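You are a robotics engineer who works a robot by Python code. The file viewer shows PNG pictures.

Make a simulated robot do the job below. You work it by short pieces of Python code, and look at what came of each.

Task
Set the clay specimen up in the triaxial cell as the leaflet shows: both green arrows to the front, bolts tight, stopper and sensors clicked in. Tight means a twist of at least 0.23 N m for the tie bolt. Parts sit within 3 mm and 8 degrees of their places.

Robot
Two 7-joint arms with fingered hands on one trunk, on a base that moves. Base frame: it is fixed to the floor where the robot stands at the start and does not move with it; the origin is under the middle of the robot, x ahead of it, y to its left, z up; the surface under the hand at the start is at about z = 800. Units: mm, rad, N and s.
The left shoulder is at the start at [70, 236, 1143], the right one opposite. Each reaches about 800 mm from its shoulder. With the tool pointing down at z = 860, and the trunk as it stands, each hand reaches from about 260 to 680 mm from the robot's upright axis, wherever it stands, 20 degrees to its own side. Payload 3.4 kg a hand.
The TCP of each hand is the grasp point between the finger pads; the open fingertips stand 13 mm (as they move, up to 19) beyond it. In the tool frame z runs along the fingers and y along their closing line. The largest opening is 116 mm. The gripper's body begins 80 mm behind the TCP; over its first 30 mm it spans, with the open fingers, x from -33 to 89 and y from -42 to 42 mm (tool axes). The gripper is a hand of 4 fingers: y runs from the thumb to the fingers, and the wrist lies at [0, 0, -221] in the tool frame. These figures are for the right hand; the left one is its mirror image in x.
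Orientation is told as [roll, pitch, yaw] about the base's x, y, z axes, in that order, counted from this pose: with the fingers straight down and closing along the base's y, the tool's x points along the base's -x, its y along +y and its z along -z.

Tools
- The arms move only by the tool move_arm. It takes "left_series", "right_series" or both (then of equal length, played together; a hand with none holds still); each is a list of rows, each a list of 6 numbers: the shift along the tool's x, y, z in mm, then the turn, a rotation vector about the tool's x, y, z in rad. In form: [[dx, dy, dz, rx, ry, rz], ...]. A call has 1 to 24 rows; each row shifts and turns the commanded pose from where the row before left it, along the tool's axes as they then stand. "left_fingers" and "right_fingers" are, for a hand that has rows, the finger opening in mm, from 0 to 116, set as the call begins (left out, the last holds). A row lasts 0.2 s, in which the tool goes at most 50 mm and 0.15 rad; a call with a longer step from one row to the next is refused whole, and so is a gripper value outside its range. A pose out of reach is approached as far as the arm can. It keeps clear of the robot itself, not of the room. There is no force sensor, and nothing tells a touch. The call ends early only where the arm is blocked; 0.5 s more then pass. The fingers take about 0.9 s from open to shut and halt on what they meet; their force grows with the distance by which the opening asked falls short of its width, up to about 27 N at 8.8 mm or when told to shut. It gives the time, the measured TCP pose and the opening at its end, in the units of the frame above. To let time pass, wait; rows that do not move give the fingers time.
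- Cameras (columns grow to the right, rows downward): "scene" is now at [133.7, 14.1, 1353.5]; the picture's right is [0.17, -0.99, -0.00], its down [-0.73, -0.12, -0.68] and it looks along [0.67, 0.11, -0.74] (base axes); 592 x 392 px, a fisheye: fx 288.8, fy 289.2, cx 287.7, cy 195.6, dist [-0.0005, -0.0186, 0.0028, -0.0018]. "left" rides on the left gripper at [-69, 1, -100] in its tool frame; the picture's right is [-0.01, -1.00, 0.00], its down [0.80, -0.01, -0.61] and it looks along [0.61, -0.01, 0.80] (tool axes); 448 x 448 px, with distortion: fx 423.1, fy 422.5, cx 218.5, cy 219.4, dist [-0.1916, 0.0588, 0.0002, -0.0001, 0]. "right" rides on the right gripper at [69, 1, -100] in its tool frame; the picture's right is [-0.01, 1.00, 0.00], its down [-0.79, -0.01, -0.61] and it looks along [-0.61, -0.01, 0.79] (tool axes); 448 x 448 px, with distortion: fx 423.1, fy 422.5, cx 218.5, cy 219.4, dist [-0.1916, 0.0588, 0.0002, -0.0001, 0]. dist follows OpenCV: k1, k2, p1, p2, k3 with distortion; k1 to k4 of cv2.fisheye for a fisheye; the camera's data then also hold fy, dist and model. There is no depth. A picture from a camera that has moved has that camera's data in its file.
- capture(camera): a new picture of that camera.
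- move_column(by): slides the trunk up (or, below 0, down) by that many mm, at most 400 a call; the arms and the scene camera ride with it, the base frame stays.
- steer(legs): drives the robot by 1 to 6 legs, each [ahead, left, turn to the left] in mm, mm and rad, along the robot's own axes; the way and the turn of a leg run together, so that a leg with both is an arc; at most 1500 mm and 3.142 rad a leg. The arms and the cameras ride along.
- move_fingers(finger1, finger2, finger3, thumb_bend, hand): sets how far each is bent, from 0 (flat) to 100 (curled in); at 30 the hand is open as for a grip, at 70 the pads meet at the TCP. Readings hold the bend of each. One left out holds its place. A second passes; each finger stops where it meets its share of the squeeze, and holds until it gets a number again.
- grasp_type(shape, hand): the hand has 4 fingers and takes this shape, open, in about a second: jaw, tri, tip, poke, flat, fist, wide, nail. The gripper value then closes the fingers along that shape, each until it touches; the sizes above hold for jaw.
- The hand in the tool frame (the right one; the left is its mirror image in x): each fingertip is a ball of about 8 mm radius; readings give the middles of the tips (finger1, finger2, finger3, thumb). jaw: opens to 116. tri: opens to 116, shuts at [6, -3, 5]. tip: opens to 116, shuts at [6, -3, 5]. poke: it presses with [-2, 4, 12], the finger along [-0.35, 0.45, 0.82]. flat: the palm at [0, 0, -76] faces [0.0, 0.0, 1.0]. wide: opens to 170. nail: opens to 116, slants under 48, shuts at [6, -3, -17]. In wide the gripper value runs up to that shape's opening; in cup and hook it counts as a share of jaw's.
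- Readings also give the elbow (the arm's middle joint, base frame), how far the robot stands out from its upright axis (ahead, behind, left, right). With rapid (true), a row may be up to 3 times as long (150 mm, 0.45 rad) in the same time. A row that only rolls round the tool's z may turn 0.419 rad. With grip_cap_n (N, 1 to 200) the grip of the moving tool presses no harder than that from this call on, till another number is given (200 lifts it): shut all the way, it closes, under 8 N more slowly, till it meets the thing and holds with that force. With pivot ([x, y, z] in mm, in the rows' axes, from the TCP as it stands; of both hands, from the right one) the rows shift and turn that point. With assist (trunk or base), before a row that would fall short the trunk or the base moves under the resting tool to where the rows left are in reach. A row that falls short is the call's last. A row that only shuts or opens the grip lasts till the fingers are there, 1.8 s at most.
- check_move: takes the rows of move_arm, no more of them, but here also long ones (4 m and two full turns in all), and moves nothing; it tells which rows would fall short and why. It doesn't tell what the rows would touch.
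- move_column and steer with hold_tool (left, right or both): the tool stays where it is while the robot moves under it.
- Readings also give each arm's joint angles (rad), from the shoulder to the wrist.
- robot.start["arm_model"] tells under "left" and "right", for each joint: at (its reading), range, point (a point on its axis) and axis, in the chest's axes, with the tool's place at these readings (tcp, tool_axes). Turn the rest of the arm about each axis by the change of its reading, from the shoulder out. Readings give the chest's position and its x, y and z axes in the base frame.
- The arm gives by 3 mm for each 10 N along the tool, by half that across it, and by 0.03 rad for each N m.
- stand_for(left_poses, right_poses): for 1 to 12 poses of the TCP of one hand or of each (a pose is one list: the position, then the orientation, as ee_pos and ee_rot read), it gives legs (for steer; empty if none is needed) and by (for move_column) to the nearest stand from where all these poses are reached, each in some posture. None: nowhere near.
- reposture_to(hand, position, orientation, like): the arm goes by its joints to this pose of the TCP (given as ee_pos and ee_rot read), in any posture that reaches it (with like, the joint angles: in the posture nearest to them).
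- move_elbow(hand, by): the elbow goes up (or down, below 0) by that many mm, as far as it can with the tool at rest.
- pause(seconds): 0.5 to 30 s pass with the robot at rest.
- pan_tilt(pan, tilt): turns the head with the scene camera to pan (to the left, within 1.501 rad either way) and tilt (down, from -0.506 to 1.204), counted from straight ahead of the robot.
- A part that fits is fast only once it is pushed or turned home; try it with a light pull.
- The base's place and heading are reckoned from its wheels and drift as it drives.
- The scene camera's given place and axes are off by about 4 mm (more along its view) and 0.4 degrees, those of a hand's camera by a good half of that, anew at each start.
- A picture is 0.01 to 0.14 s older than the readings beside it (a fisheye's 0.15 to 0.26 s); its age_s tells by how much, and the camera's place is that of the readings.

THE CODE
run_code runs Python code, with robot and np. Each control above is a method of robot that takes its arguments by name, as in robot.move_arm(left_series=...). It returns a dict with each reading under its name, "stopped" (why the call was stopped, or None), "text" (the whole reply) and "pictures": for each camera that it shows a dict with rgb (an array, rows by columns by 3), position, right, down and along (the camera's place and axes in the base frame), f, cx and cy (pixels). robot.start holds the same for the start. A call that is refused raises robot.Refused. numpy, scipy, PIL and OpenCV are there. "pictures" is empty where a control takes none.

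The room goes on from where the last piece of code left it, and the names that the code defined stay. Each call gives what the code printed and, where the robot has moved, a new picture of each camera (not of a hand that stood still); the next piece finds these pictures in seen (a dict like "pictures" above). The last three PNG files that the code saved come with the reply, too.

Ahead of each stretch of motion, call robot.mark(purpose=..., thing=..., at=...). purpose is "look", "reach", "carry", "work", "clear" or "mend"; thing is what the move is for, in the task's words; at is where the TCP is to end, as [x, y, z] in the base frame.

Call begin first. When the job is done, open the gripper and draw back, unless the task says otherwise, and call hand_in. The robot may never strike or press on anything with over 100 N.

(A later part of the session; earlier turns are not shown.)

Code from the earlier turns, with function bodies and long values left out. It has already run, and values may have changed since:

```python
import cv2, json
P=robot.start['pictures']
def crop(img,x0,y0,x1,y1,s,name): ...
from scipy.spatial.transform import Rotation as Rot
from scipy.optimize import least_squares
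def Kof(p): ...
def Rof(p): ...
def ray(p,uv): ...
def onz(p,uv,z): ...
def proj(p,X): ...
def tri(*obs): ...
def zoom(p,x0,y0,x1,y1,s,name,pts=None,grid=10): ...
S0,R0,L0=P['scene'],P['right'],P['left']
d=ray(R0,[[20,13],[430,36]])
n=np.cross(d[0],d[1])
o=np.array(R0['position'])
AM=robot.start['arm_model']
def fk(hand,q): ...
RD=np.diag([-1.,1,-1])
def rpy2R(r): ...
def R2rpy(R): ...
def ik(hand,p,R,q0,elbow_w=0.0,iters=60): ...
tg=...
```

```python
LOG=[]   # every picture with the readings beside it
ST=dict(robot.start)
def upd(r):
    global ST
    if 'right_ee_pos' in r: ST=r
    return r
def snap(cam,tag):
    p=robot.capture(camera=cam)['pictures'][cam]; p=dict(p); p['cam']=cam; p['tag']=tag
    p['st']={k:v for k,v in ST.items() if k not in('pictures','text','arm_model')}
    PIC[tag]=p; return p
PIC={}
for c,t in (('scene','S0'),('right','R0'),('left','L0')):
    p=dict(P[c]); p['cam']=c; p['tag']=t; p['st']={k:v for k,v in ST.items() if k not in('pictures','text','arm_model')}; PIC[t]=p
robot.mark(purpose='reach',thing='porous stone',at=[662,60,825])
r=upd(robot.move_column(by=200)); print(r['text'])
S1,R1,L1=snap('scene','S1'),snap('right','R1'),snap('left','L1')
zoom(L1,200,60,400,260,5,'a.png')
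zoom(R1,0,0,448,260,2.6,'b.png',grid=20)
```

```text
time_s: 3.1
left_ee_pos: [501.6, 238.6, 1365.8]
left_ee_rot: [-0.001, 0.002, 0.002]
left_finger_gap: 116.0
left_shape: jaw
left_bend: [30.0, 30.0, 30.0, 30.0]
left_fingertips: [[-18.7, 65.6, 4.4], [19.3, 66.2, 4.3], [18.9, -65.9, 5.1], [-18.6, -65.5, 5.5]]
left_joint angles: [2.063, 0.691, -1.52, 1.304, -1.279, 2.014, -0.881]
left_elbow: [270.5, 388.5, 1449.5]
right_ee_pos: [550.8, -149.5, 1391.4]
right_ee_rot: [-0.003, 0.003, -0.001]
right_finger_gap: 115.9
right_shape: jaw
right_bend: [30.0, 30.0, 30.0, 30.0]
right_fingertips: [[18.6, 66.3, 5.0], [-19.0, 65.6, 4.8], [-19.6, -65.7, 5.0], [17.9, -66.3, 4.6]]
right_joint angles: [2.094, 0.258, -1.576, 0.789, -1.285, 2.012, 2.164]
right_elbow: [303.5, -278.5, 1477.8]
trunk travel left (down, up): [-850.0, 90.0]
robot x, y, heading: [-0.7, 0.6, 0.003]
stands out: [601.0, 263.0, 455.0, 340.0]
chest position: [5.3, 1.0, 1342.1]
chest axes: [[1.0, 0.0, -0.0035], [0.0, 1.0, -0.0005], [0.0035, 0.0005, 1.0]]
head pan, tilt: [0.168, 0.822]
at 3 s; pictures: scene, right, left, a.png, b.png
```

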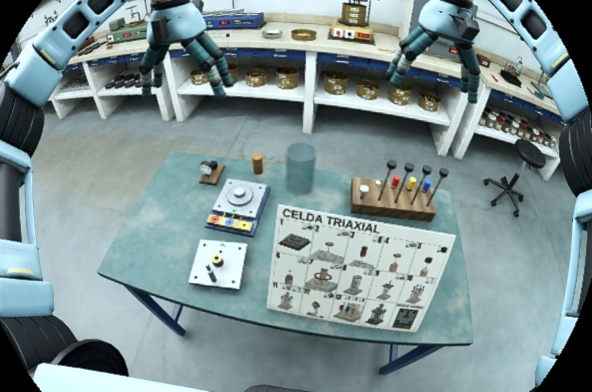

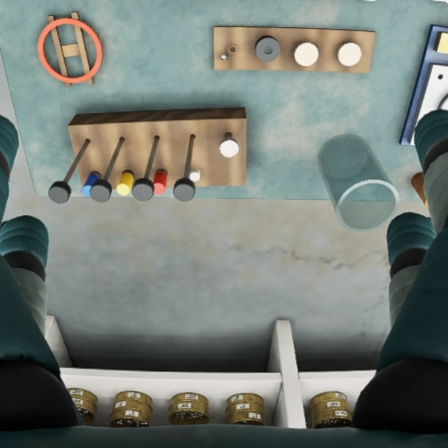

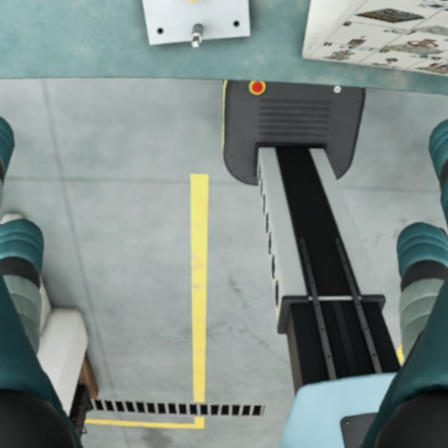

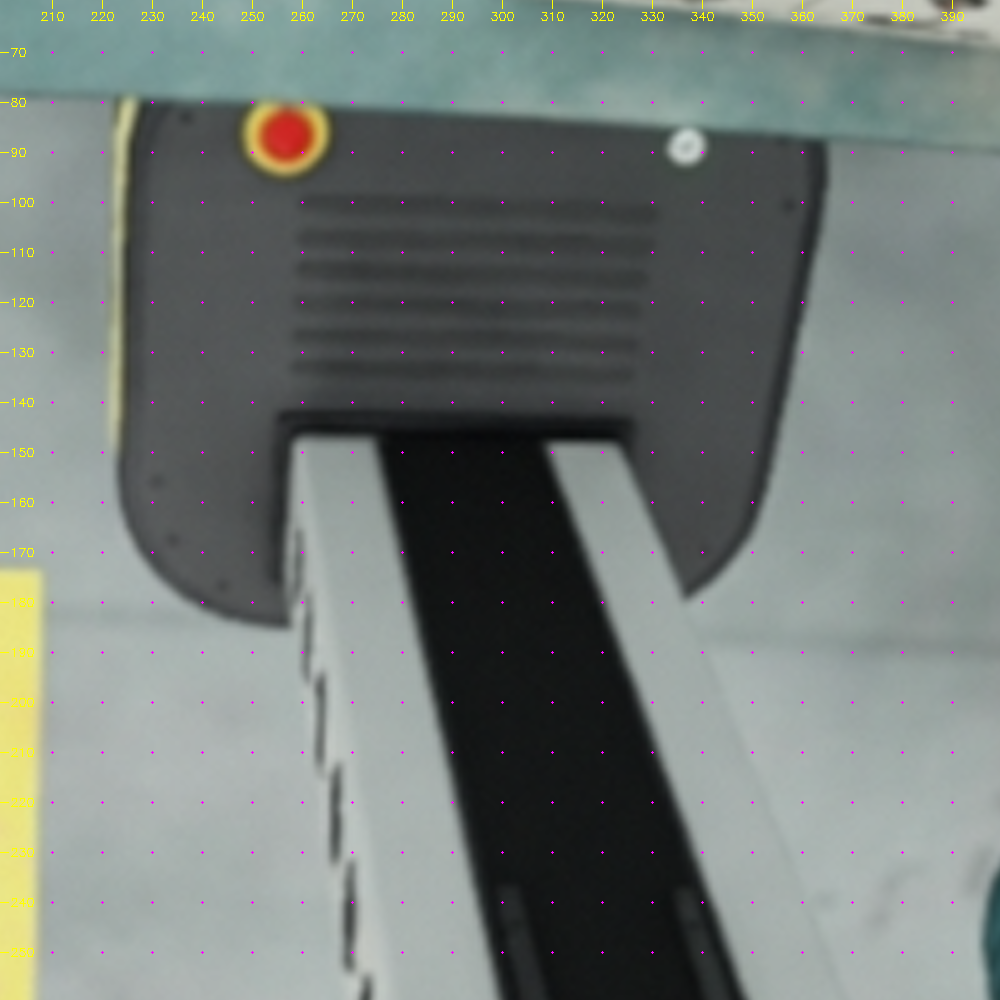

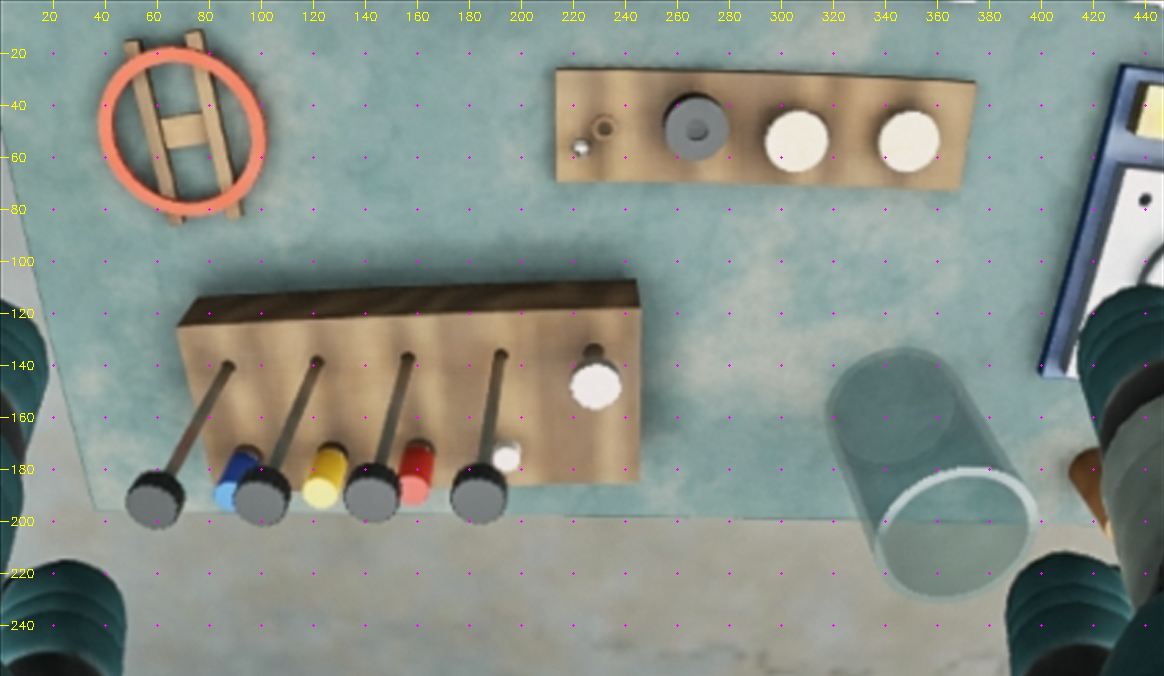

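```python
print('col foot',tri((L0,[263.8,181]),(L1,[258.3,146.8])),tri((L0,[338.5,181]),(L1,[323.5,148])))
for x in (-55,-65,-75):
    d=ray(L1,[[280,298],[385,297],[300,385]]); o=np.array(L1['position']); print(x,o+d*((x-o[0])/d[:,0])[:,None])
print('rack foot',tri((R0,[252.3,163.5]),(R1,[244.3,106.8])),tri((R0,[37.3,170.8]),(R1,[75.5,113.6])))
print('rack top',tri((R0,[255,183]),(R1,[245.8,117.8])),tri((R0,[24,190]),(R1,[67.8,125])))
print('stone',tri((R0,[392.5,99.5]),(R1,[349,53.8])),tri((R0,[336,99.5]),(R1,[306,53.8])))
print('cap',tri((R0,[285,93.8]),(R1,[267.6,49.3])),'ball',tri((R0,[225,102]),(R1,[223,56.3])))
print('bolt',tri((R0,[171.5,304]),(R1,[183.5,191.5])))
print('edge',onz(L1,[[100,77],[200,78.5],[300,82.5],[400,90]],800))
for h,pp in (('right',R1),('left',L1),('right',R0)):
    s=pp.get('st',robot.start); Rt=rpy2R(s[h+'_ee_rot']); print(Rt.T@(pp['position']-np.array(s[h+'_ee_pos'])),(Rt.T@Rof(pp)).T.round(4).tolist())
```

```text
col foot (array([-55.6, 106.5, 269.7]), [0.5, 0.5]) (array([ -64.2, -110.6,  251.4]), [1.0, 1.0])
-55 [[ -55.   110.7  904.4]
 [ -55.  -106.2  905.3]
 [ -55.    97.6 1098.8]]
-65 [[ -65.   108.6  895.4]
 [ -65.  -111.7  896.3]
 [ -65.    95.3 1092.9]]
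-75 [[ -75.   106.6  886.5]
 [ -75.  -117.2  887.4]
 [ -75.    93.1 1087.1]]
rack foot (array([ 760.8, -107.2,  801.6]), [0.6, 0.6]) (array([ 768.8, -406.8,  797. ]), [1.1, 1.1])
rack top (array([ 759.4, -107.3,  852.4]), [0.6, 0.6]) (array([ 766.4, -404.9,  850.2]), [0.5, 0.5])
stone (array([658.9,  56.3, 824.1]), [0.5, 0.5]) (array([661.3, -12.9, 823.2]), [0.4, 0.4])
cap (array([654.9, -74.2, 824. ]), [0.3, 0.3]) ball (array([ 668.7, -143.6,  814.6]), [0.5, 0.5])
bolt (array([ 794.4, -198.9, 1016.1]), [0.8, 0.8])
edge [[350.3 429.  800. ]
 [345.9 266.1 800. ]
 [342.4 103.8 800. ]
 [337.8 -68.8 800. ]]
[  69.9    0.3 -101. ] [[-0.0096, 1.0, -0.0023], [-0.7953, -0.009, -0.6061], [-0.6061, -0.004, 0.7954]]
[ -70.1   -0.  -100.4] [[-0.0081, -1.0, 0.0008], [0.794, -0.0069, -0.6078], [0.6078, -0.0043, 0.7941]]
[  69.5   -0.8 -100. ] [[-0.0073, 1.0, -0.0012], [-0.793, -0.0065, -0.6092], [-0.6092, -0.0035, 0.793]]
at 3 s; pictures: none, as the robot has not moved
```

```python
print(L1['position'],L0['position'],R1['position'],R0['position'])
r=upd(robot.steer(legs=[[362,192,-0.003]])); print(r['text'])
S2,R2,L2=snap('scene','S2'),snap('right','R2'),snap('left','L2')
```

```text
[ 571.9  238.8 1466.1] [ 570.7  239.  1266.7] [ 481.2 -148.8 1492.6] [ 479.4 -149.4 1292.4]
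time_s: 6.1
left_ee_pos: [858.4, 421.8, 1367.7]
left_ee_rot: [-0.001, 0.001, -0.006]
left_finger_gap: 116.0
left_shape: jaw
left_bend: [30.0, 30.0, 30.0, 30.0]
left_fingertips: [[-18.7, 65.6, 4.4], [19.3, 66.2, 4.3], [18.9, -65.9, 5.1], [-18.6, -65.5, 5.5]]
left_joint angles: [2.065, 0.695, -1.518, 1.309, -1.276, 2.016, -0.878]
left_elbow: [629.8, 578.4, 1451.1]
right_ee_pos: [905.8, 33.9, 1392.5]
right_ee_rot: [0.001, -0.001, -0.009]
right_finger_gap: 115.9
right_shape: jaw
right_bend: [30.0, 30.0, 30.0, 30.0]
right_fingertips: [[18.6, 66.3, 5.0], [-19.0, 65.6, 4.8], [-19.6, -65.7, 5.0], [17.9, -66.3, 4.6]]
right_joint angles: [2.096, 0.26, -1.576, 0.791, -1.283, 2.014, 2.166]
right_elbow: [662.2, -94.2, 1477.6]
trunk travel left (down, up): [-849.0, 91.0]
robot x, y, heading: [356.5, 186.4, -0.006]
stands out: [597.0, 263.0, 454.0, 342.0]
chest position: [360.2, 186.8, 1342.1]
chest axes: [[1.0, -0.0072, -0.0017], [0.0072, 1.0, 0.0006], [0.0017, -0.0006, 1.0]]
head pan, tilt: [0.168, 0.822]
at 6 s; pictures: scene, right, left
```

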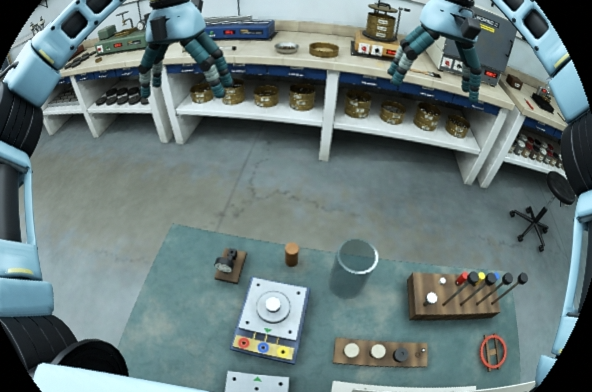

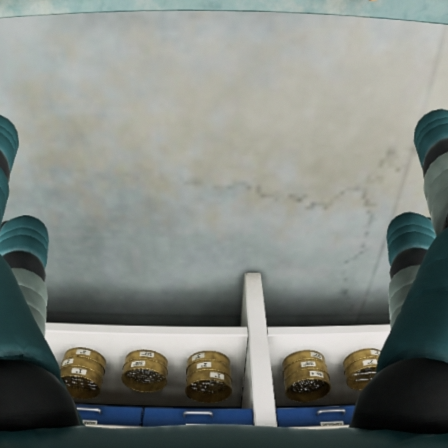

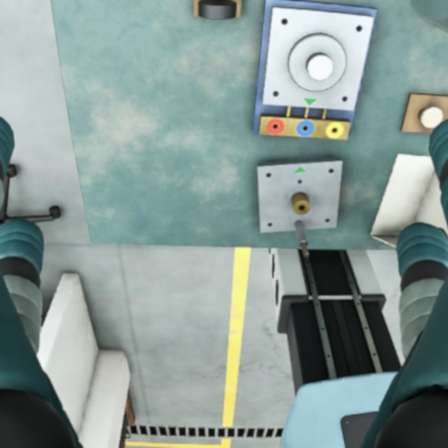

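```python
robot.mark(purpose='look',thing='triaxial cell',at=[906,34,1392])
r=upd(robot.pan_tilt(pan=-0.05,tilt=1.2))
S3=snap('scene','S3')
zoom(L2,240,0,448,260,4.5,'a.png')
zoom(S3,160,110,350,290,6,'b.png')
zoom(S3,310,120,540,300,5,'c.png')
```

```text
at 7 s; pictures: scene, a.png, b.png, c.png
```

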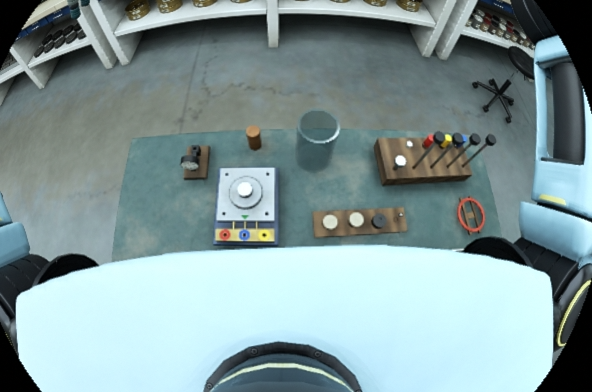

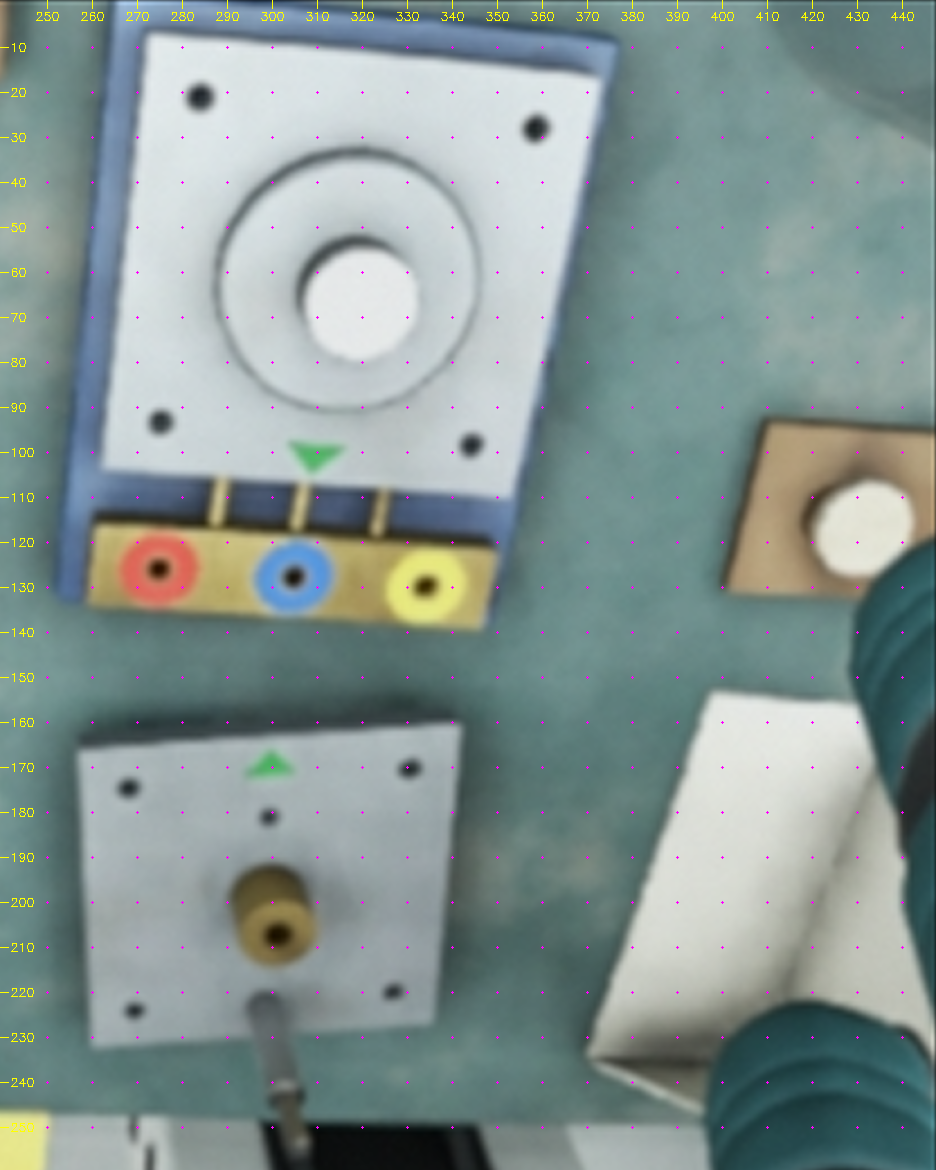

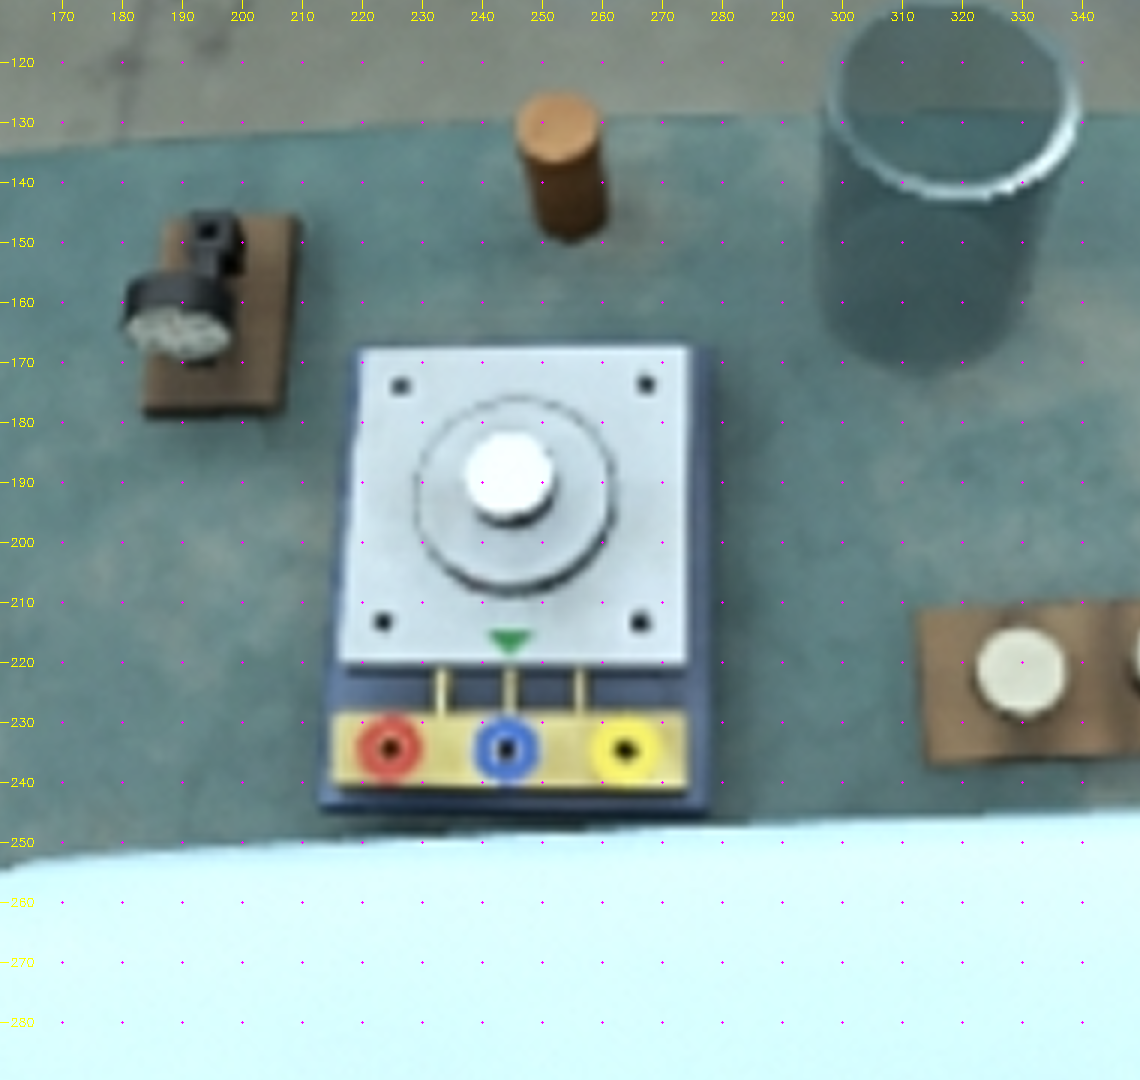

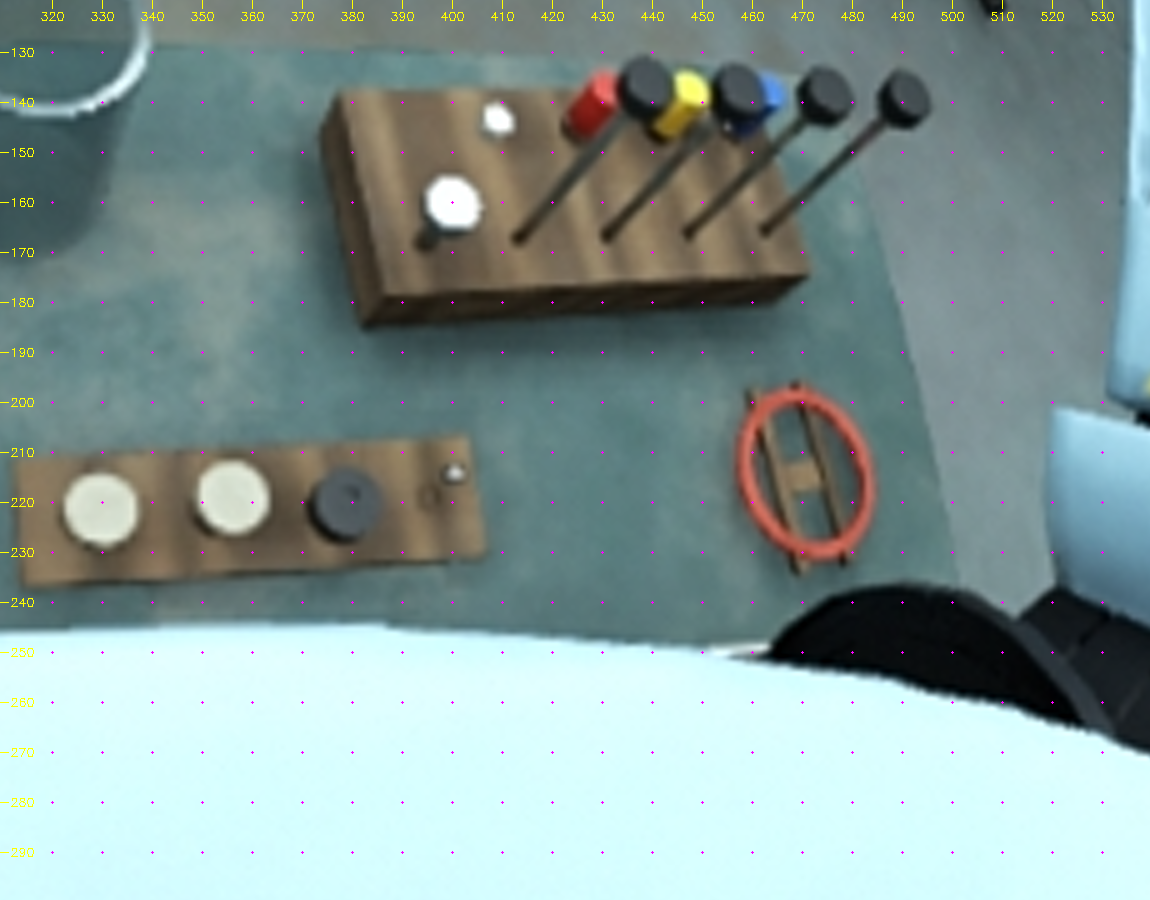

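```python
def blob(p,uv,rad,dark=True):
    g=cv2.cvtColor(p['rgb'],cv2.COLOR_RGB2GRAY).astype(float); u,v=uv
    for it in range(4):
        Y,X=np.mgrid[:g.shape[0],:g.shape[1]]; d=np.hypot(X-u,Y-v)
        bg=np.median(g[(d>rad)&(d<rad+1.5)]); m=d<=rad
        w=(bg-g[m]) if dark else (g[m]-bg); w=np.clip(w,0,None); w=np.clip(w-0.15*w.max(),0,0.55*w.max())
        u,v=(w*X[m]).sum()/w.sum(),(w*Y[m]).sum()/w.sum()
    return np.array([u,v])
hl=[blob(L2,a,5) for a in ([284,21],[358.5,28],[275,93],[344.3,98.3])]
hs=[blob(S3,a,3) for a in ([226.4,174],[267.3,173.6],[223.5,213.3],[266.3,213.4])]
for a,b in zip(hl,hs): print(tri((L2,a),(S3,b)))
print('ped',tri((L2,[319.8,67]),(S3,[244.5,188.7])))
print('stone1',tri((L2,[431.5,117]),(S3,[329.8,221.4])))
for a,b in (([274.8,126],[224.6,234.4]),([304.7,127.8],[244.1,234.6]),([334.2,129.8],[263.9,234.7])): print(tri((L2,a),(S3,b)))
for z in (825,830,835):
    H=onz(L2,hl,z); print(z,H.mean(0),np.linalg.norm(H[0]-H[1]).round(1),np.linalg.norm(H[2]-H[3]).round(1),np.linalg.norm(H[0]-H[2]).round(1))
print('lid',onz(L2,[[268,174.6],[330.6,170.3],[269.5,224],[327,219.8]],835))
print('leaflet foot plate',onz(L2,[[398,153],[370.5,234]],803),'edge',onz(L2,[[150,245],[360,249]],800))
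print('S3',S3['position'],'things',onz(S3,[[329.8,221.4],[356.2,219],[378.9,220.5]],824),onz(S3,[252.7,130.7],876),onz(S3,[470.6,214],815))

CMD={h:(np.array(ST[h+'_ee_pos'],float),rpy2R(ST[h+'_ee_rot'])) for h in('left','right')}
def meas(h,s=None):
    s=s or ST; return np.array(s[h+'_ee_pos'],float),rpy2R(s[h+'_ee_rot'])
def Rz(a): return Rot.from_euler('z',a).as_matrix()
def Ryaw(deg): return Rz(np.radians(deg))@RD
def plan(h,wps,v=40,w=0.13,vend=None,blend=40,n=None):
    """wps: list of (p,R); smooth path from the commanded pose; returns poses at the row ends"""
    P_=[CMD[h][0]]+[np.array(a[0],float) for a in wps]; R_=[CMD[h][1]]
    for a in wps: R_.append(R_[-1] if a[1] is None else a[1])
    ps=[];Rs=[]
    for i in range(len(wps)):
        rv=Rot.from_matrix(R_[i].T@R_[i+1]).as_rotvec(); L=max(np.linalg.norm(P_[i+1]-P_[i]),np.linalg.norm(rv)*v/w)
        k=max(2,int(L/1.0))
        for t in np.arange(k)/k: ps.append(P_[i]+(P_[i+1]-P_[i])*t); Rs.append(R_[i]@Rot.from_rotvec(rv*t).as_matrix())
    ps.append(P_[-1]);Rs.append(R_[-1]); ps=np.array(ps); Rs=np.array(Rs); N=len(ps)
    if len(wps)>1 and blend>0:
        q=ps.copy()
        for i in range(N):
            k=min(blend,i,N-1-i); q[i]=ps[i-k:i+k+1].mean(0)
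        ps=q
    dp=np.linalg.norm(np.diff(ps,axis=0),axis=1); dr=(Rot.from_matrix(Rs[:-1]).inv()*Rot.from_matrix(Rs[1:])).magnitude()
    s=np.r_[0,np.cumsum(np.maximum(dp/v,dr/w))]+np.arange(N)*1e-9; T=s[-1]
    if n is None: n=max(1,int(np.ceil(T+(1.2 if T>1.5 else 0))))
    wts=np.ones(n)
    if n>=4: wts[0]=0.55; wts[-1]=0.35; wts[-2]=0.8
    ss=np.cumsum(wts)/wts.sum()*T
    out=[]
    for x in ss:
        f=np.interp(x,s,np.arange(N)); i=min(int(f),N-2); t=f-i
        out.append((ps[i]+(ps[i+1]-ps[i])*t, Rs[i]@Rot.from_rotvec(Rot.from_matrix(Rs[i].T@Rs[i+1]).as_rotvec()*t).as_matrix()))
    out[-1]=(P_[-1],R_[-1])
    return out
def torows(h,poses):
    p,R=CMD[h]; rows=[]
    for q,Q in poses:
        rows.append([float(x) for x in np.r_[R.T@(q-p),Rot.from_matrix(R.T@Q).as_rotvec()]]); p,R=q,Q
    return rows
def chest(s=None):
    s=s or ST; C=np.array(s['chest axes']).T; u,_,vt=np.linalg.svd(C); return np.array(s['chest position']),u@vt
def simq(h,poses,q0=None,dz=0,show=True):
    c,C=chest(); c=c+[0,0,dz]; q=np.array(q0 if q0 is not None else ST[h+'_joint angles']); out=[]
    for p,R in poses:
        q,e=ik(h,C.T@(p-c),C.T@R,q); el=c+C@fk(h,q)[2][3]; out.append((q,e,el))
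    if show:
        for i in sorted(set(list(range(0,len(out),max(1,len(out)//4)))+[len(out)-1])): print('  ',i,poses[i][0],np.round(out[i][0],2).tolist(),'err',round(out[i][1],3),'elbow',out[i][2].round())
    return out
def status(h):
    p,R=meas(h); print(h,'t',ST.get('time_s'),'pos',p,'rpy',np.round(ST[h+'_ee_rot'],3).tolist(),'off',p-CMD[h][0],np.round(Rot.from_matrix(R@CMD[h][1].T).as_rotvec(),3).tolist(),'gap',ST[h+'_finger_gap'],'\n   q',ST[h+'_joint angles'],'elbow',ST[h+'_elbow'],'chest',ST['chest position'],'\n   tips',ST[h+'_fingertips'],ST[h+'_bend'],'STOPPED:' +str(ST['stopped']) if ST['stopped'] else '')
def run(left=None,right=None,lf=None,rf=None,quiet=False,**kw):
    pl={'left':left,'right':right}; n=max(len(x) for x in pl.values() if x is not None)
    for h in pl:
        if pl[h] is not None: pl[h]=list(pl[h])+[pl[h][-1]]*(n-len(pl[h]))
    for i0 in range(0,n,24):
        a=dict(kw)
        for h,f in (('left',lf),('right',rf)):
            if pl[h] is not None:
                a[h+'_series']=torows(h,pl[h][i0:i0+24])
                if f is not None and i0==0: a[h+'_fingers']=f
        r=upd(robot.move_arm(**a))
        for h in pl:
            if pl[h] is not None: CMD[h]=pl[h][i0:i0+24][-1]
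        if r['stopped']: print('!!!',r['text'][:600]); break
    if not quiet:
        for h in pl:
            if pl[h] is not None: status(h)
    return r
def chk(h,poses):
    rows=torows(h,poses); r=robot.check_move(**{h+'_series':rows[:24]}); print('check:',r['text'][:700])
for yaw in (0,90,-90,-170):
    print(yaw); ps=plan('right',[((660,58,980),Ryaw(yaw)),((660,58,825),None),((700,150,900),None),((750,280,860),None)],blend=0); simq('right',ps)
```

```text
(array([804.9, 328.2, 842. ]), [0.7, 0.7])
(array([799.4, 218.6, 841.1]), [1.2, 1.2])
(array([695.6, 333.5, 842.8]), [0.7, 0.7])
(array([690. , 224.3, 842.7]), [1.2, 1.2])
ped (array([747.5, 275.5, 869.7]), [0.4, 0.4])
stone1 (array([661.8,  66.6, 836. ]), [1.7, 1.7])
(array([640.3, 330.1, 842.5]), [0.5, 0.5])
(array([637.9, 281.2, 842.3]), [0.6, 0.6])
(array([635.5, 232.3, 842.6]), [0.9, 0.9])
825 [742.9 271.3 825. ] 112.9 112.8 112.8
830 [744.3 272.5 830. ] 112.0 111.9 111.9
835 [745.8 273.7 835. ] 111.1 111.1 111.0
lid [[544.3 333.4 835. ]
 [554.4 223.5 835. ]
 [434.8 322.7 835. ]
 [445.1 213.  835. ]]
leaflet foot plate [[574.8  91.9 803. ]
 [383.5 103.1 803. ]] edge [[351.  562.7 800. ]
 [339.4 115.7 800. ]]
S3 [ 469.5  185.1 1526.2] things [[664.2  66.1 824. ]
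 [665.8  -3.8 824. ]
 [657.2 -65.1 824. ]] [913.7 253.9 876. ] [ 653.5 -374.6  815. ]
0
   0 [ 896.7   37.  1372.8] [2.07, 0.33, -1.57, 0.94, -1.27, 1.97, 2.24] err 0.0 elbow [ 662. -112. 1469.]
   6 [ 773.2   48.  1167.9] [1.81, 0.78, -1.69, 1.99, -1.39, 1.55, 2.76] err 0.0 elbow [ 634. -223. 1389.]
   12 [660.  58. 960.] [0.93, 0.85, -1.53, 2.25, -2.18, 1.49, 2.98] err 0.0 elbow [ 589. -236. 1221.]
   18 [693.4 134.8 887.6] [0.86, 0.49, -1.58, 1.83, -2.27, 1.41, 2.96] err 0.0 elbow [ 619. -153. 1175.]
   23 [750. 280. 860.] [0.88, -0.13, -1.56, 1.04, -2.23, 1.33, 2.81] err 0.0 elbow [ 634.   13. 1171.]
90
   0 [ 896.7   37.  1372.9] [2.06, 0.33, -1.57, 0.94, -1.27, 1.97, 2.17] err 0.0 elbow [ 662. -112. 1469.]
   6 [ 773.8   47.9 1169. ] [1.76, 0.79, -1.63, 1.99, -1.42, 1.59, 1.92] err 0.0 elbow [ 636. -224. 1380.]
   12 [660.   58.  962.3] [1.4, 0.78, -1.99, 2.25, -2.03, 1.24, 1.56] err 0.0 elbow [ 633. -225. 1294.]
   18 [693.1 134.1 887. ] [1.22, 0.42, -1.97, 1.83, -2.06, 1.16, 1.57] err 0.0 elbow [ 667. -139. 1242.]
   23 [750. 280. 860.] [1.09, -0.16, -1.87, 1.04, -1.9, 1.16, 1.33] err 0.0 elbow [ 659.   19. 1211.]
-90
   0 [ 896.7   37.  1372.8] [2.07, 0.33, -1.58, 0.94, -1.26, 1.97, 2.32] err 0.0 elbow [ 662. -112. 1469.]
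   6 [ 773.2   48.  1167.9] [2.48, 0.38, -2.55, 1.79, -0.62, 1.09, 2.98] err 0.194 elbow [ 604. -137. 1532.]
   12 [660.  58. 960.] [1.6, 0.77, -2.55, 1.72, -0.62, 0.43, 2.98] err 0.687 elbow [ 635. -228. 1324.]
   18 [693.4 134.8 887.6] [1.43, 0.4, -2.55, 1.56, -0.31, 0.14, 2.98] err 0.607 elbow [ 679. -141. 1281.]
   23 [750. 280. 860.] [1.42, -0.37, -2.42, 1.04, 1.9, -0.82, 1.33] err 0.0 elbow [ 670.   65. 1282.]
-170
   0 [ 902.1   36.5 1381.7] [2.08, 0.29, -1.58, 0.85, -1.27, 1.99, 2.27] err 0.0 elbow [ 663. -100. 1473.]
   8 [ 815.7   44.2 1238.4] [2.48, 0.33, -2.55, 1.46, -0.49, 1.33, 2.98] err 0.271 elbow [ 608. -123. 1535.]
   16 [ 729.3   51.9 1095. ] [2.38, 0.46, -2.5, 2.18, 2.03, -0.84, 1.75] err 0.0 elbow [ 617. -156. 1509.]
   24 [660.   58.  917.4] [1.34, 0.72, -2.08, 2.15, 1.03, -1.15, 2.98] err 0.0 elbow [ 639. -212. 1278.]
   32 [734.3 239.1 872.6] [1.16, 0.02, -1.91, 1.34, 1.22, -1.16, 2.85] err 0.0 elbow [ 675.  -30. 1224.]
   34 [750. 280. 860.] [1.1, -0.16, -1.89, 1.04, 1.26, -1.15, 2.73] err 0.0 elbow [ 660.   20. 1214.]
at 7 s; pictures: none, as the robot has not moved
```

```python
def Rx(d): return Rot.from_euler('x',np.radians(d)).as_matrix()
def Ry(d): return Rot.from_euler('y',np.radians(d)).as_matrix()
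LOBS=(np.array([748.,493,1023]),Rx(-27.6)@Ryaw(90))
pr=plan('right',[((690,55,1100),Ryaw(70)),((661,61,915),Ryaw(90))],v=45); pl=plan('left',[LOBS],n=len(pr))
simq('right',pr); simq('left',pl); chk('right',pr); chk('left',pl)
robot.mark(purpose='reach',thing='porous stone',at=[661,61,915])
run(left=pl,right=pr)
r=upd(robot.grasp_type(shape='tri',hand='right')); status('right')
S4,R4,L4=snap('scene','S4'),snap('right','R4'),snap('left','L4')
```

```text
0 [ 895.4   37.1 1374.8] [2.07, 0.33, -1.57, 0.94, -1.27, 1.97, 2.18] err 0.0 elbow [ 662. -112. 1469.]
   3 [ 827.    43.1 1283.2] [1.94, 0.64, -1.54, 1.61, -1.26, 1.8, 2.13] err 0.0 elbow [ 647. -190. 1427.]
   6 [ 758.5   49.  1191.6] [1.8, 0.8, -1.59, 2.03, -1.36, 1.63, 1.97] err 0.0 elbow [ 631. -227. 1389.]
   9 [ 693.6   54.9 1096.9] [1.64, 0.87, -1.72, 2.31, -1.61, 1.47, 1.78] err 0.0 elbow [ 624. -240. 1351.]
   12 [668.9  59.4 965.7] [1.4, 0.78, -1.97, 2.23, -2.0, 1.25, 1.63] err 0.0 elbow [ 634. -224. 1294.]
   14 [661.  61. 915.] [1.31, 0.72, -2.04, 2.13, -2.12, 1.16, 1.57] err 0.0 elbow [ 637. -212. 1271.]
   0 [ 856.8  425.4 1352.6] [2.04, 0.72, -1.54, 1.33, -1.26, 1.99, -0.82] err 0.0 elbow [ 630.  582. 1444.]
   3 [ 832.   440.8 1277.4] [1.93, 0.94, -1.58, 1.57, -1.21, 1.84, -0.46] err 0.0 elbow [ 605.  625. 1406.]
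   6 [ 807.2  456.3 1202.2] [1.81, 1.14, -1.64, 1.75, -1.2, 1.65, -0.19] err 0.0 elbow [ 569.  659. 1373.]
   9 [ 782.4  471.7 1127. ] [1.68, 1.32, -1.72, 1.86, -1.21, 1.42, 0.03] err 0.0 elbow [ 527.  680. 1348.]
   12 [ 757.5  487.1 1051.8] [1.54, 1.46, -1.82, 1.91, -1.22, 1.16, 0.19] err 0.0 elbow [ 491.  691. 1333.]
   14 [ 748.  493. 1023.] [1.49, 1.49, -1.87, 1.91, -1.21, 1.05, 0.23] err 0.0 elbow [ 481.  693. 1329.]
check: every row is in reach
right fingertips at the last pose, as now bent (base frame): [[592.0, 40.0, 911.0], [592.0, 78.0, 911.0], [724.0, 78.0, 911.0], [724.0, 40.0, 911.0]]
check: every row is in reach
left fingertips at the last pose, as now bent (base frame): [[680.0, 508.0, 1011.0], [680.0, 474.0, 1028.0], [812.0, 474.0, 1028.0], [812.0, 508.0, 1011.0]]
left t 11.8 pos [ 747.   492.6 1025.2] rpy [-0.002, 0.48, 1.568] off [-1.  -0.4  2.2] [0.002, -0.002, -0.002] gap 116.0 
   q [1.567, 1.503, -1.943, 1.927, -1.211, 1.051, 0.239] elbow [478.1, 694.1, 1330.3] chest [360.1, 189.2, 1341.0] 
   tips [[-18.7, 65.6, 4.4], [19.3, 66.2, 4.3], [18.9, -65.9, 5.1], [-18.6, -65.5, 5.5]] [30.0, 30.0, 30.0, 30.0] 
right t 11.8 pos [658.1  60.7 915.6] rpy [0.002, 0.003, 1.568] off [-2.9 -0.3  0.6] [-0.003, 0.002, -0.003] gap 115.9 
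   q [1.396, 0.695, -2.142, 2.154, -2.105, 1.107, 1.621] elbow [644.9, -208.6, 1283.2] chest [360.1, 189.2, 1341.0] 
   tips [[18.6, 66.3, 5.0], [-19.0, 65.6, 4.8], [-19.6, -65.7, 5.0], [17.9, -66.3, 4.6]] [30.0, 30.0, 30.0, 30.0] 
right t 12.7 pos [658.4  61.  915.2] rpy [0.002, 0.004, 1.568] off [-2.6  0.   0.2] [-0.004, 0.002, -0.003] gap 115.9 
   q [1.395, 0.693, -2.142, 2.152, -2.105, 1.107, 1.621] elbow [643.7, -206.3, 1285.8] chest [360.3, 189.3, 1341.0] 
   tips [[18.6, 66.3, 5.0], [-19.0, 65.6, 4.8], [-19.6, -65.7, 5.0], [17.9, -66.3, 4.6]] [30.0, 30.0, 30.0, 30.0]
at 13 s; pictures: scene, right, left
```

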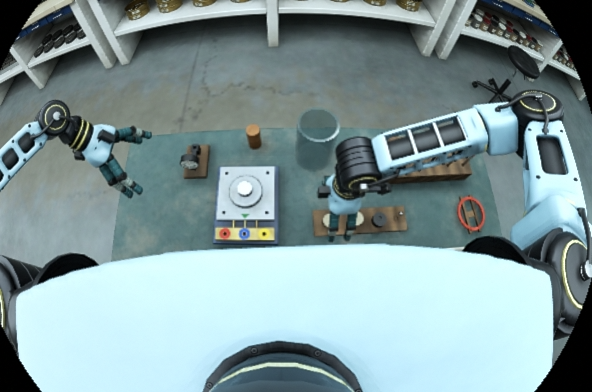

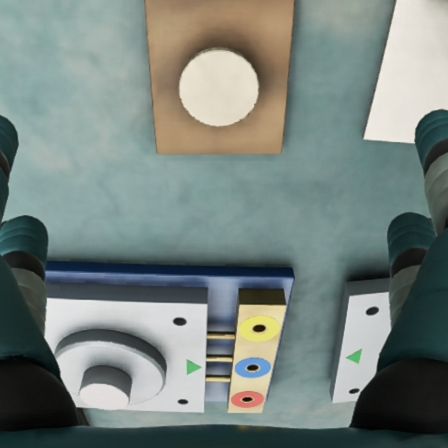

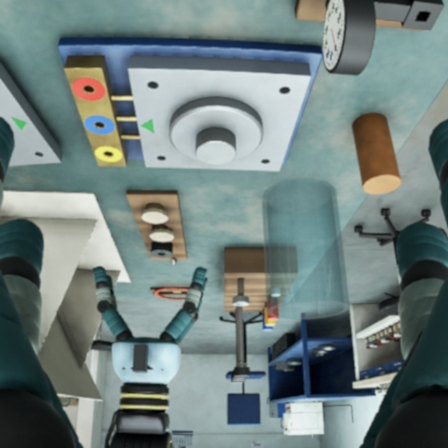

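```python
from scipy.ndimage import map_coordinates, gaussian_filter
def edgepts(p,c,r,w=2.5,ang=(0,360),n=72,sign=0,chan=None):
    th=np.radians(np.linspace(ang[0],ang[1],n,endpoint=False)); e=np.c_[np.cos(th),np.sin(th),0*th]; t=np.c_[-np.sin(th),np.cos(th),0*th]
    c=np.array(c,float); u=proj(p,c+r*e); tt=proj(p,c+r*e+0.2*t)-u; o=proj(p,c+(r+0.2)*e)-u
    nr=np.c_[tt[:,1],-tt[:,0]]; nr/=np.linalg.norm(nr,axis=1)[:,None]; nr*=np.sign((nr*o).sum(1))[:,None]
    return edgealong(p,u,nr,w,sign,chan)
def edgealong(p,u,nr,w,sign=0,chan=None):
    img=p['rgb'].astype(float)
    if chan is not None: img=(img@np.array(chan,float))[...,None]
    s=np.arange(-w-1,w+1.01,0.25); out=[];st=[]
    for a,b in zip(u,nr):
        q=a+s[:,None]*b
        if q.min()<1 or q[:,0].max()>img.shape[1]-2 or q[:,1].max()>img.shape[0]-2: continue
        pr=np.array([map_coordinates(img[...,k],[q[:,1],q[:,0]],order=1) for k in range(img.shape[2])]).T
        pr=gaussian_filter(pr,(2,0),mode='nearest'); g=np.gradient(pr,axis=0)
        m=np.linalg.norm(g,axis=1) if sign==0 else sign*g.mean(1)
        i=4+np.argmax(m[4:-4])
        if i==4 or i==len(m)-5 or m[i]<=0: continue
        lo=i;hi=i
        while lo>0 and m[lo-1]>0.6*m[i]: lo-=1
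        while hi<len(m)-1 and m[hi+1]>0.6*m[i]: hi+=1
        ww=m[lo:hi+1]-0.6*m[i]; out.append(a+b*(s[lo:hi+1]@ww/ww.sum())); st.append(m[i])
    return np.array(out),np.array(st)
def fitcirc(p,c,r,w=3,fixr=False,ang=(0,360),sign=0,chan=None,it=3,minst=0.25):
    """horizontal circle at height c[2]; returns centre, radius, rms, edge pixels"""
    c=np.array(c,float)
    for k in range(it):
        E,stg=edgepts(p,c,r,w if k==0 else max(1.5,w/2),ang,sign=sign,chan=chan)
        E=E[stg>minst*np.median(stg)]
        X=onz(p,E,c[2])[:,:2]
        f=lambda x: np.linalg.norm(X-x[:2],axis=1)-(r if fixr else x[2])
        s=least_squares(f,np.r_[c[:2],r],loss='cauchy',f_scale=0.25); c[:2]=s.x[:2]
        if not fixr: r=s.x[2]
    return c,r,float(np.median(abs(s.fun))),E
OBS={}   # (tag,name)->uv
def addc(tag,name,uv,z,r,**kw):
    p=PIC[tag]; c,rr,e,E=fitcirc(p,onz(p,uv,z),r,**kw); OBS[(tag,name)]=proj(p,c); print(tag,name,c,round(rr,2),round(e,2),len(E),OBS[(tag,name)]); return E
Es=[]
for nme,uv in (('hNL',[153,85.5]),('hFL',[285,90.5]),('hNR',[162,158]),('hFR',[265,161])): Es.append(addc('L4',nme,uv,840,4,sign=1))
for nme,uv in (('mR',[88.5,89]),('mB',[99.5,125]),('mY',[109,154.5])): Es.append(addc('L4',nme,uv,840,15,w=4))
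Es.append(addc('L4','ped',[215.5,152],866,19,w=4))
zoom(L4,50,30,330,190,4,'a.png',pts=np.vstack(Es))
Es=[]
for nme,uv in (('hNR',[180,321]),('hNL',[182.5,401.5]),('lFR',[372,311]),('lFL',[354,391])): Es.append(addc('R4',nme,uv,840,4,sign=1))
for nme,uv in (('mY',[259,328]),('mB',[252.5,368]),('mR',[247,399])): Es.append(addc('R4',nme,uv,840,15,w=4))
Es.append(addc('R4','ped',[104,396],866,19,w=4))
zoom(R4,40,260,400,430,3.2,'b.png',pts=np.vstack(Es))
E=addc('R4','stone1',[219,87.5],824,19,w=4,sign=-1)
zoom(R4,160,30,280,150,6,'c.png',pts=E)
```

```text
L4 hNL [693.7 346.  840. ] 4.03 0.09 72 [152.5  84.7]
L4 hFL [800.7 340.7 840. ] 4.01 0.08 72 [284.2  89.9]
L4 hNR [688.6 238.8 840. ] 3.83 0.14 72 [160.9 157.7]
L4 hFR [795.7 233.6 840. ] 3.75 0.12 72 [265.  160.9]
L4 mR [639.6 342.4 840. ] 13.9 0.12 62 [88.2 89.1]
L4 mB [637.3 294.4 840. ] 14.06 0.13 65 [ 98.9 124.8]
L4 mY [635.1 246.2 840. ] 14.22 0.17 70 [108.  153.9]
L4 ped [744.6 288.6 866. ] 16.73 0.1 40 [215.4 151.2]
R4 hNR [683.9 202.3 840. ] 4.15 0.04 72 [179.3 321.2]
R4 hNL [689.1 305.4 840. ] 4.02 0.04 72 [182.5 401.3]
R4 lFR [560.2 196.2 840. ] 4.14 0.08 72 [371.9 310.6]
R4 lFL [551.1 295.9 840. ] 3.96 0.1 72 [353.7 390.7]
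R4 mY [632.5 209.  840. ] 14.91 0.18 42 [259.2 326.8]
R4 mB [634.9 258.3 840. ] 15.06 0.29 44 [252.2 368.9]
R4 mR [637.1 302.6 840. ] 13.53 0.16 66 [247.  399.1]
R4 ped [738.6 253.2 866. ] 16.82 0.32 54 [103.6 396.5]
R4 stone1 [657.2  57.5 824. ] 18.42 0.08 72 [218.5  89.1]
at 13 s; pictures: a.png, b.png, c.png
```

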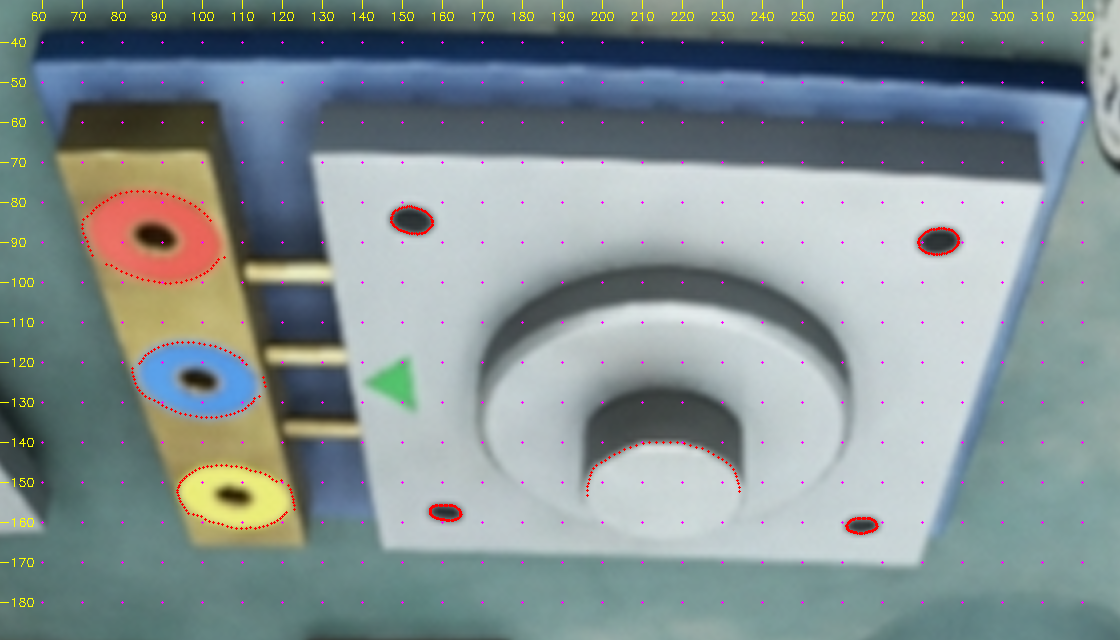

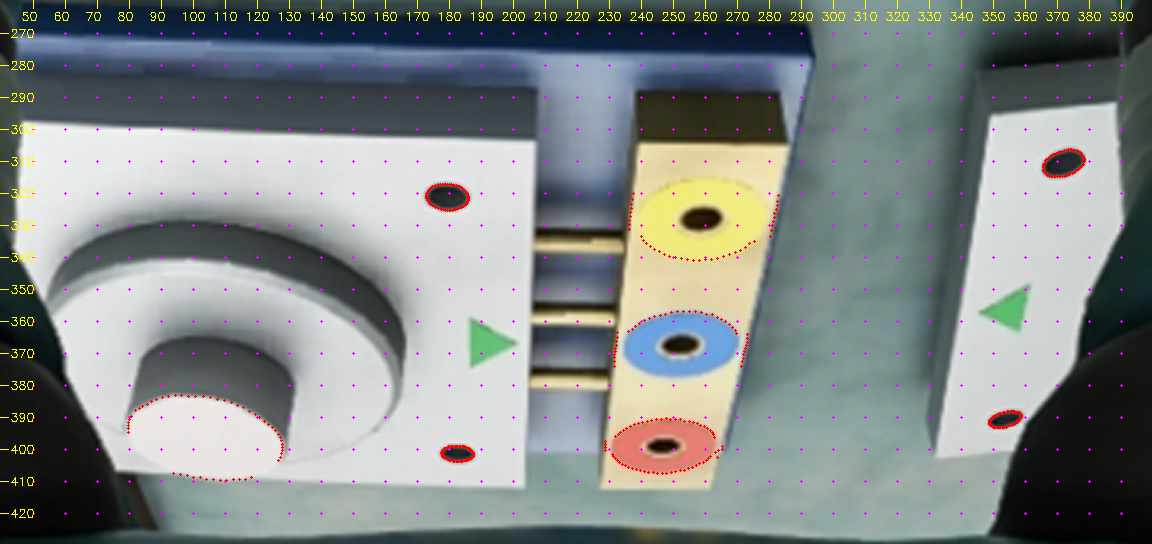

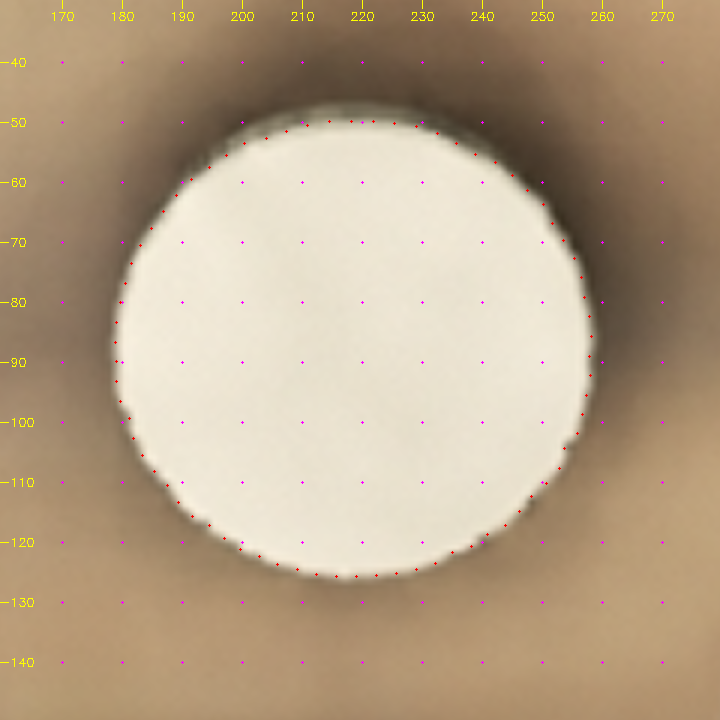

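```python
import io,contextlib
def quietly(f,*a,**k):
    with contextlib.redirect_stdout(io.StringIO()): return f(*a,**k)
def addb(tag,name,uv,rad): OBS[(tag,name)]=blob(PIC[tag],uv,rad)
for nme,uv in (('mR',[88.2,88.7]),('mB',[99,124.5]),('mY',[108,153.5])): addc('L4',nme,uv,828,3.5,sign=1,w=2)
for nme,uv in (('mY',[259,328]),('mB',[252.3,367.5]),('mR',[247,399])): addc('R4',nme,uv,828,3.5,sign=1,w=2)
for nme,uv in (('hFL',[284,21]),('hFR',[358.5,28]),('hNL',[275,93]),('hNR',[344.3,98.3]),('lFL',[268,174.6]),('lFR',[330.6,170.3]),('lNL',[269.5,224]),('lNR',[327,219.8]),('lV',[299.4,181])): addb('L2',nme,uv,4.5)
for nme,uv in (('mR',[274.8,126]),('mB',[304.7,127.8]),('mY',[334.2,129.8])): addb('L2',nme,uv,4)
for t in ('S3','S4'):
    for nme,uv in (('hFL',[226.4,174]),('hFR',[267.3,173.6]),('hNL',[223.5,213.3]),('hNR',[266.3,213.4]),('mR',[224.6,234.4]),('mB',[244.1,234.6]),('mY',[263.9,234.7])): addb(t,nme,np.array(uv)+([0,0] if t=='S3' else [0.5,-1]),2.7)
addc('L2','ped',[319.8,67],855,17.5,w=2,sign=-1); addc('S3','ped',[244.5,188.7],855,17.5,w=1.5,sign=-1)
addc('S3','stone1',[329.8,221.4],822,18.5,w=1.5,sign=-1); addc('S3','stone2',[356.2,219],822,18.5,w=1.5,sign=-1)
addc('L2','stone1',[431.5,117],822,18.5,w=2,sign=-1,ang=(-60,190))
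addc('R0','stone1',[392.5,99.5],822,18.5,w=2,sign=-1); addc('R0','stone2',[336,99.5],822,18.5,w=2,sign=-1)
addc('R1','stone1',[349,53.8],822,18.5,w=2,sign=-1); addc('R1','stone2',[306,53.8],822,18.5,w=2,sign=-1)
addb('R1','hNR',[439.7,76.3],4)
addb('L0','lNL',[137.3,72.4],7); addb('L0','lNR',[242.5,62.9],7); addb('L1','lNL',[160,31],5); addb('L1','lNR',[236,24],5)
for nme,uv in (('hNL',[207.7,160.6]),('hNR',[244.3,165.6]),('hFR',[256,141.7]),('hFL',[222,137.8]),('mR',[201.8,174]),('mB',[218.4,176.5]),('mY',[235.6,179.3]),('lNL',[174.4,238.2]),('lNR',[219.7,243]),('lFL',[187.7,201.7]),('lFR',[229.4,204.7])): addb('S0',nme,uv,2.5)
zoom(L4,110,180,310,340,5,'a.png')
zoom(S2,200,230,530,392,3.6,'b.png')
zoom(L4,290,0,448,200,5,'c.png')
```

```text
L4 mR [634.6 330.  828. ] 3.99 0.12 72 [88.4 88.7]
L4 mB [632.2 279.5 828. ] 3.92 0.12 72 [ 99.2 124.4]
L4 mY [629.7 229.3 828. ] 4.26 0.12 72 [108.  153.5]
R4 mY [631.1 225.6 828. ] 4.26 0.1 72 [258.8 328. ]
R4 mB [633.5 274.7 828. ] 4.11 0.1 72 [252.2 367.3]
R4 mR [635.9 324.  828. ] 3.87 0.12 72 [246.8 398.9]
L2 ped [743.  271.5 855. ] 18.6 0.24 72 [319.8  67.1]
S3 ped [754.3 278.5 855. ] 18.69 0.23 72 [244.2 188.4]
S3 stone1 [665.   65.7 822. ] 18.75 0.2 72 [329.8 221.3]
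S3 stone2 [666.6  -4.2 822. ] 19.06 0.16 72 [356.1 218.9]
L2 stone1 [656.4  57.  822. ] 19.21 0.27 72 [431.4 117.1]
R0 stone1 [659.9  57.7 822. ] 18.92 0.08 72 [392.5  99.9]
R0 stone2 [662.  -12.3 822. ] 19.02 0.08 72 [335.9  99.9]
R1 stone1 [660.4  57.1 822. ] 18.87 0.11 72 [349.2  54.1]
R1 stone2 [662.4 -12.9 822. ] 18.95 0.09 72 [306.   54.1]
at 13 s; pictures: a.png, b.png, c.png
```

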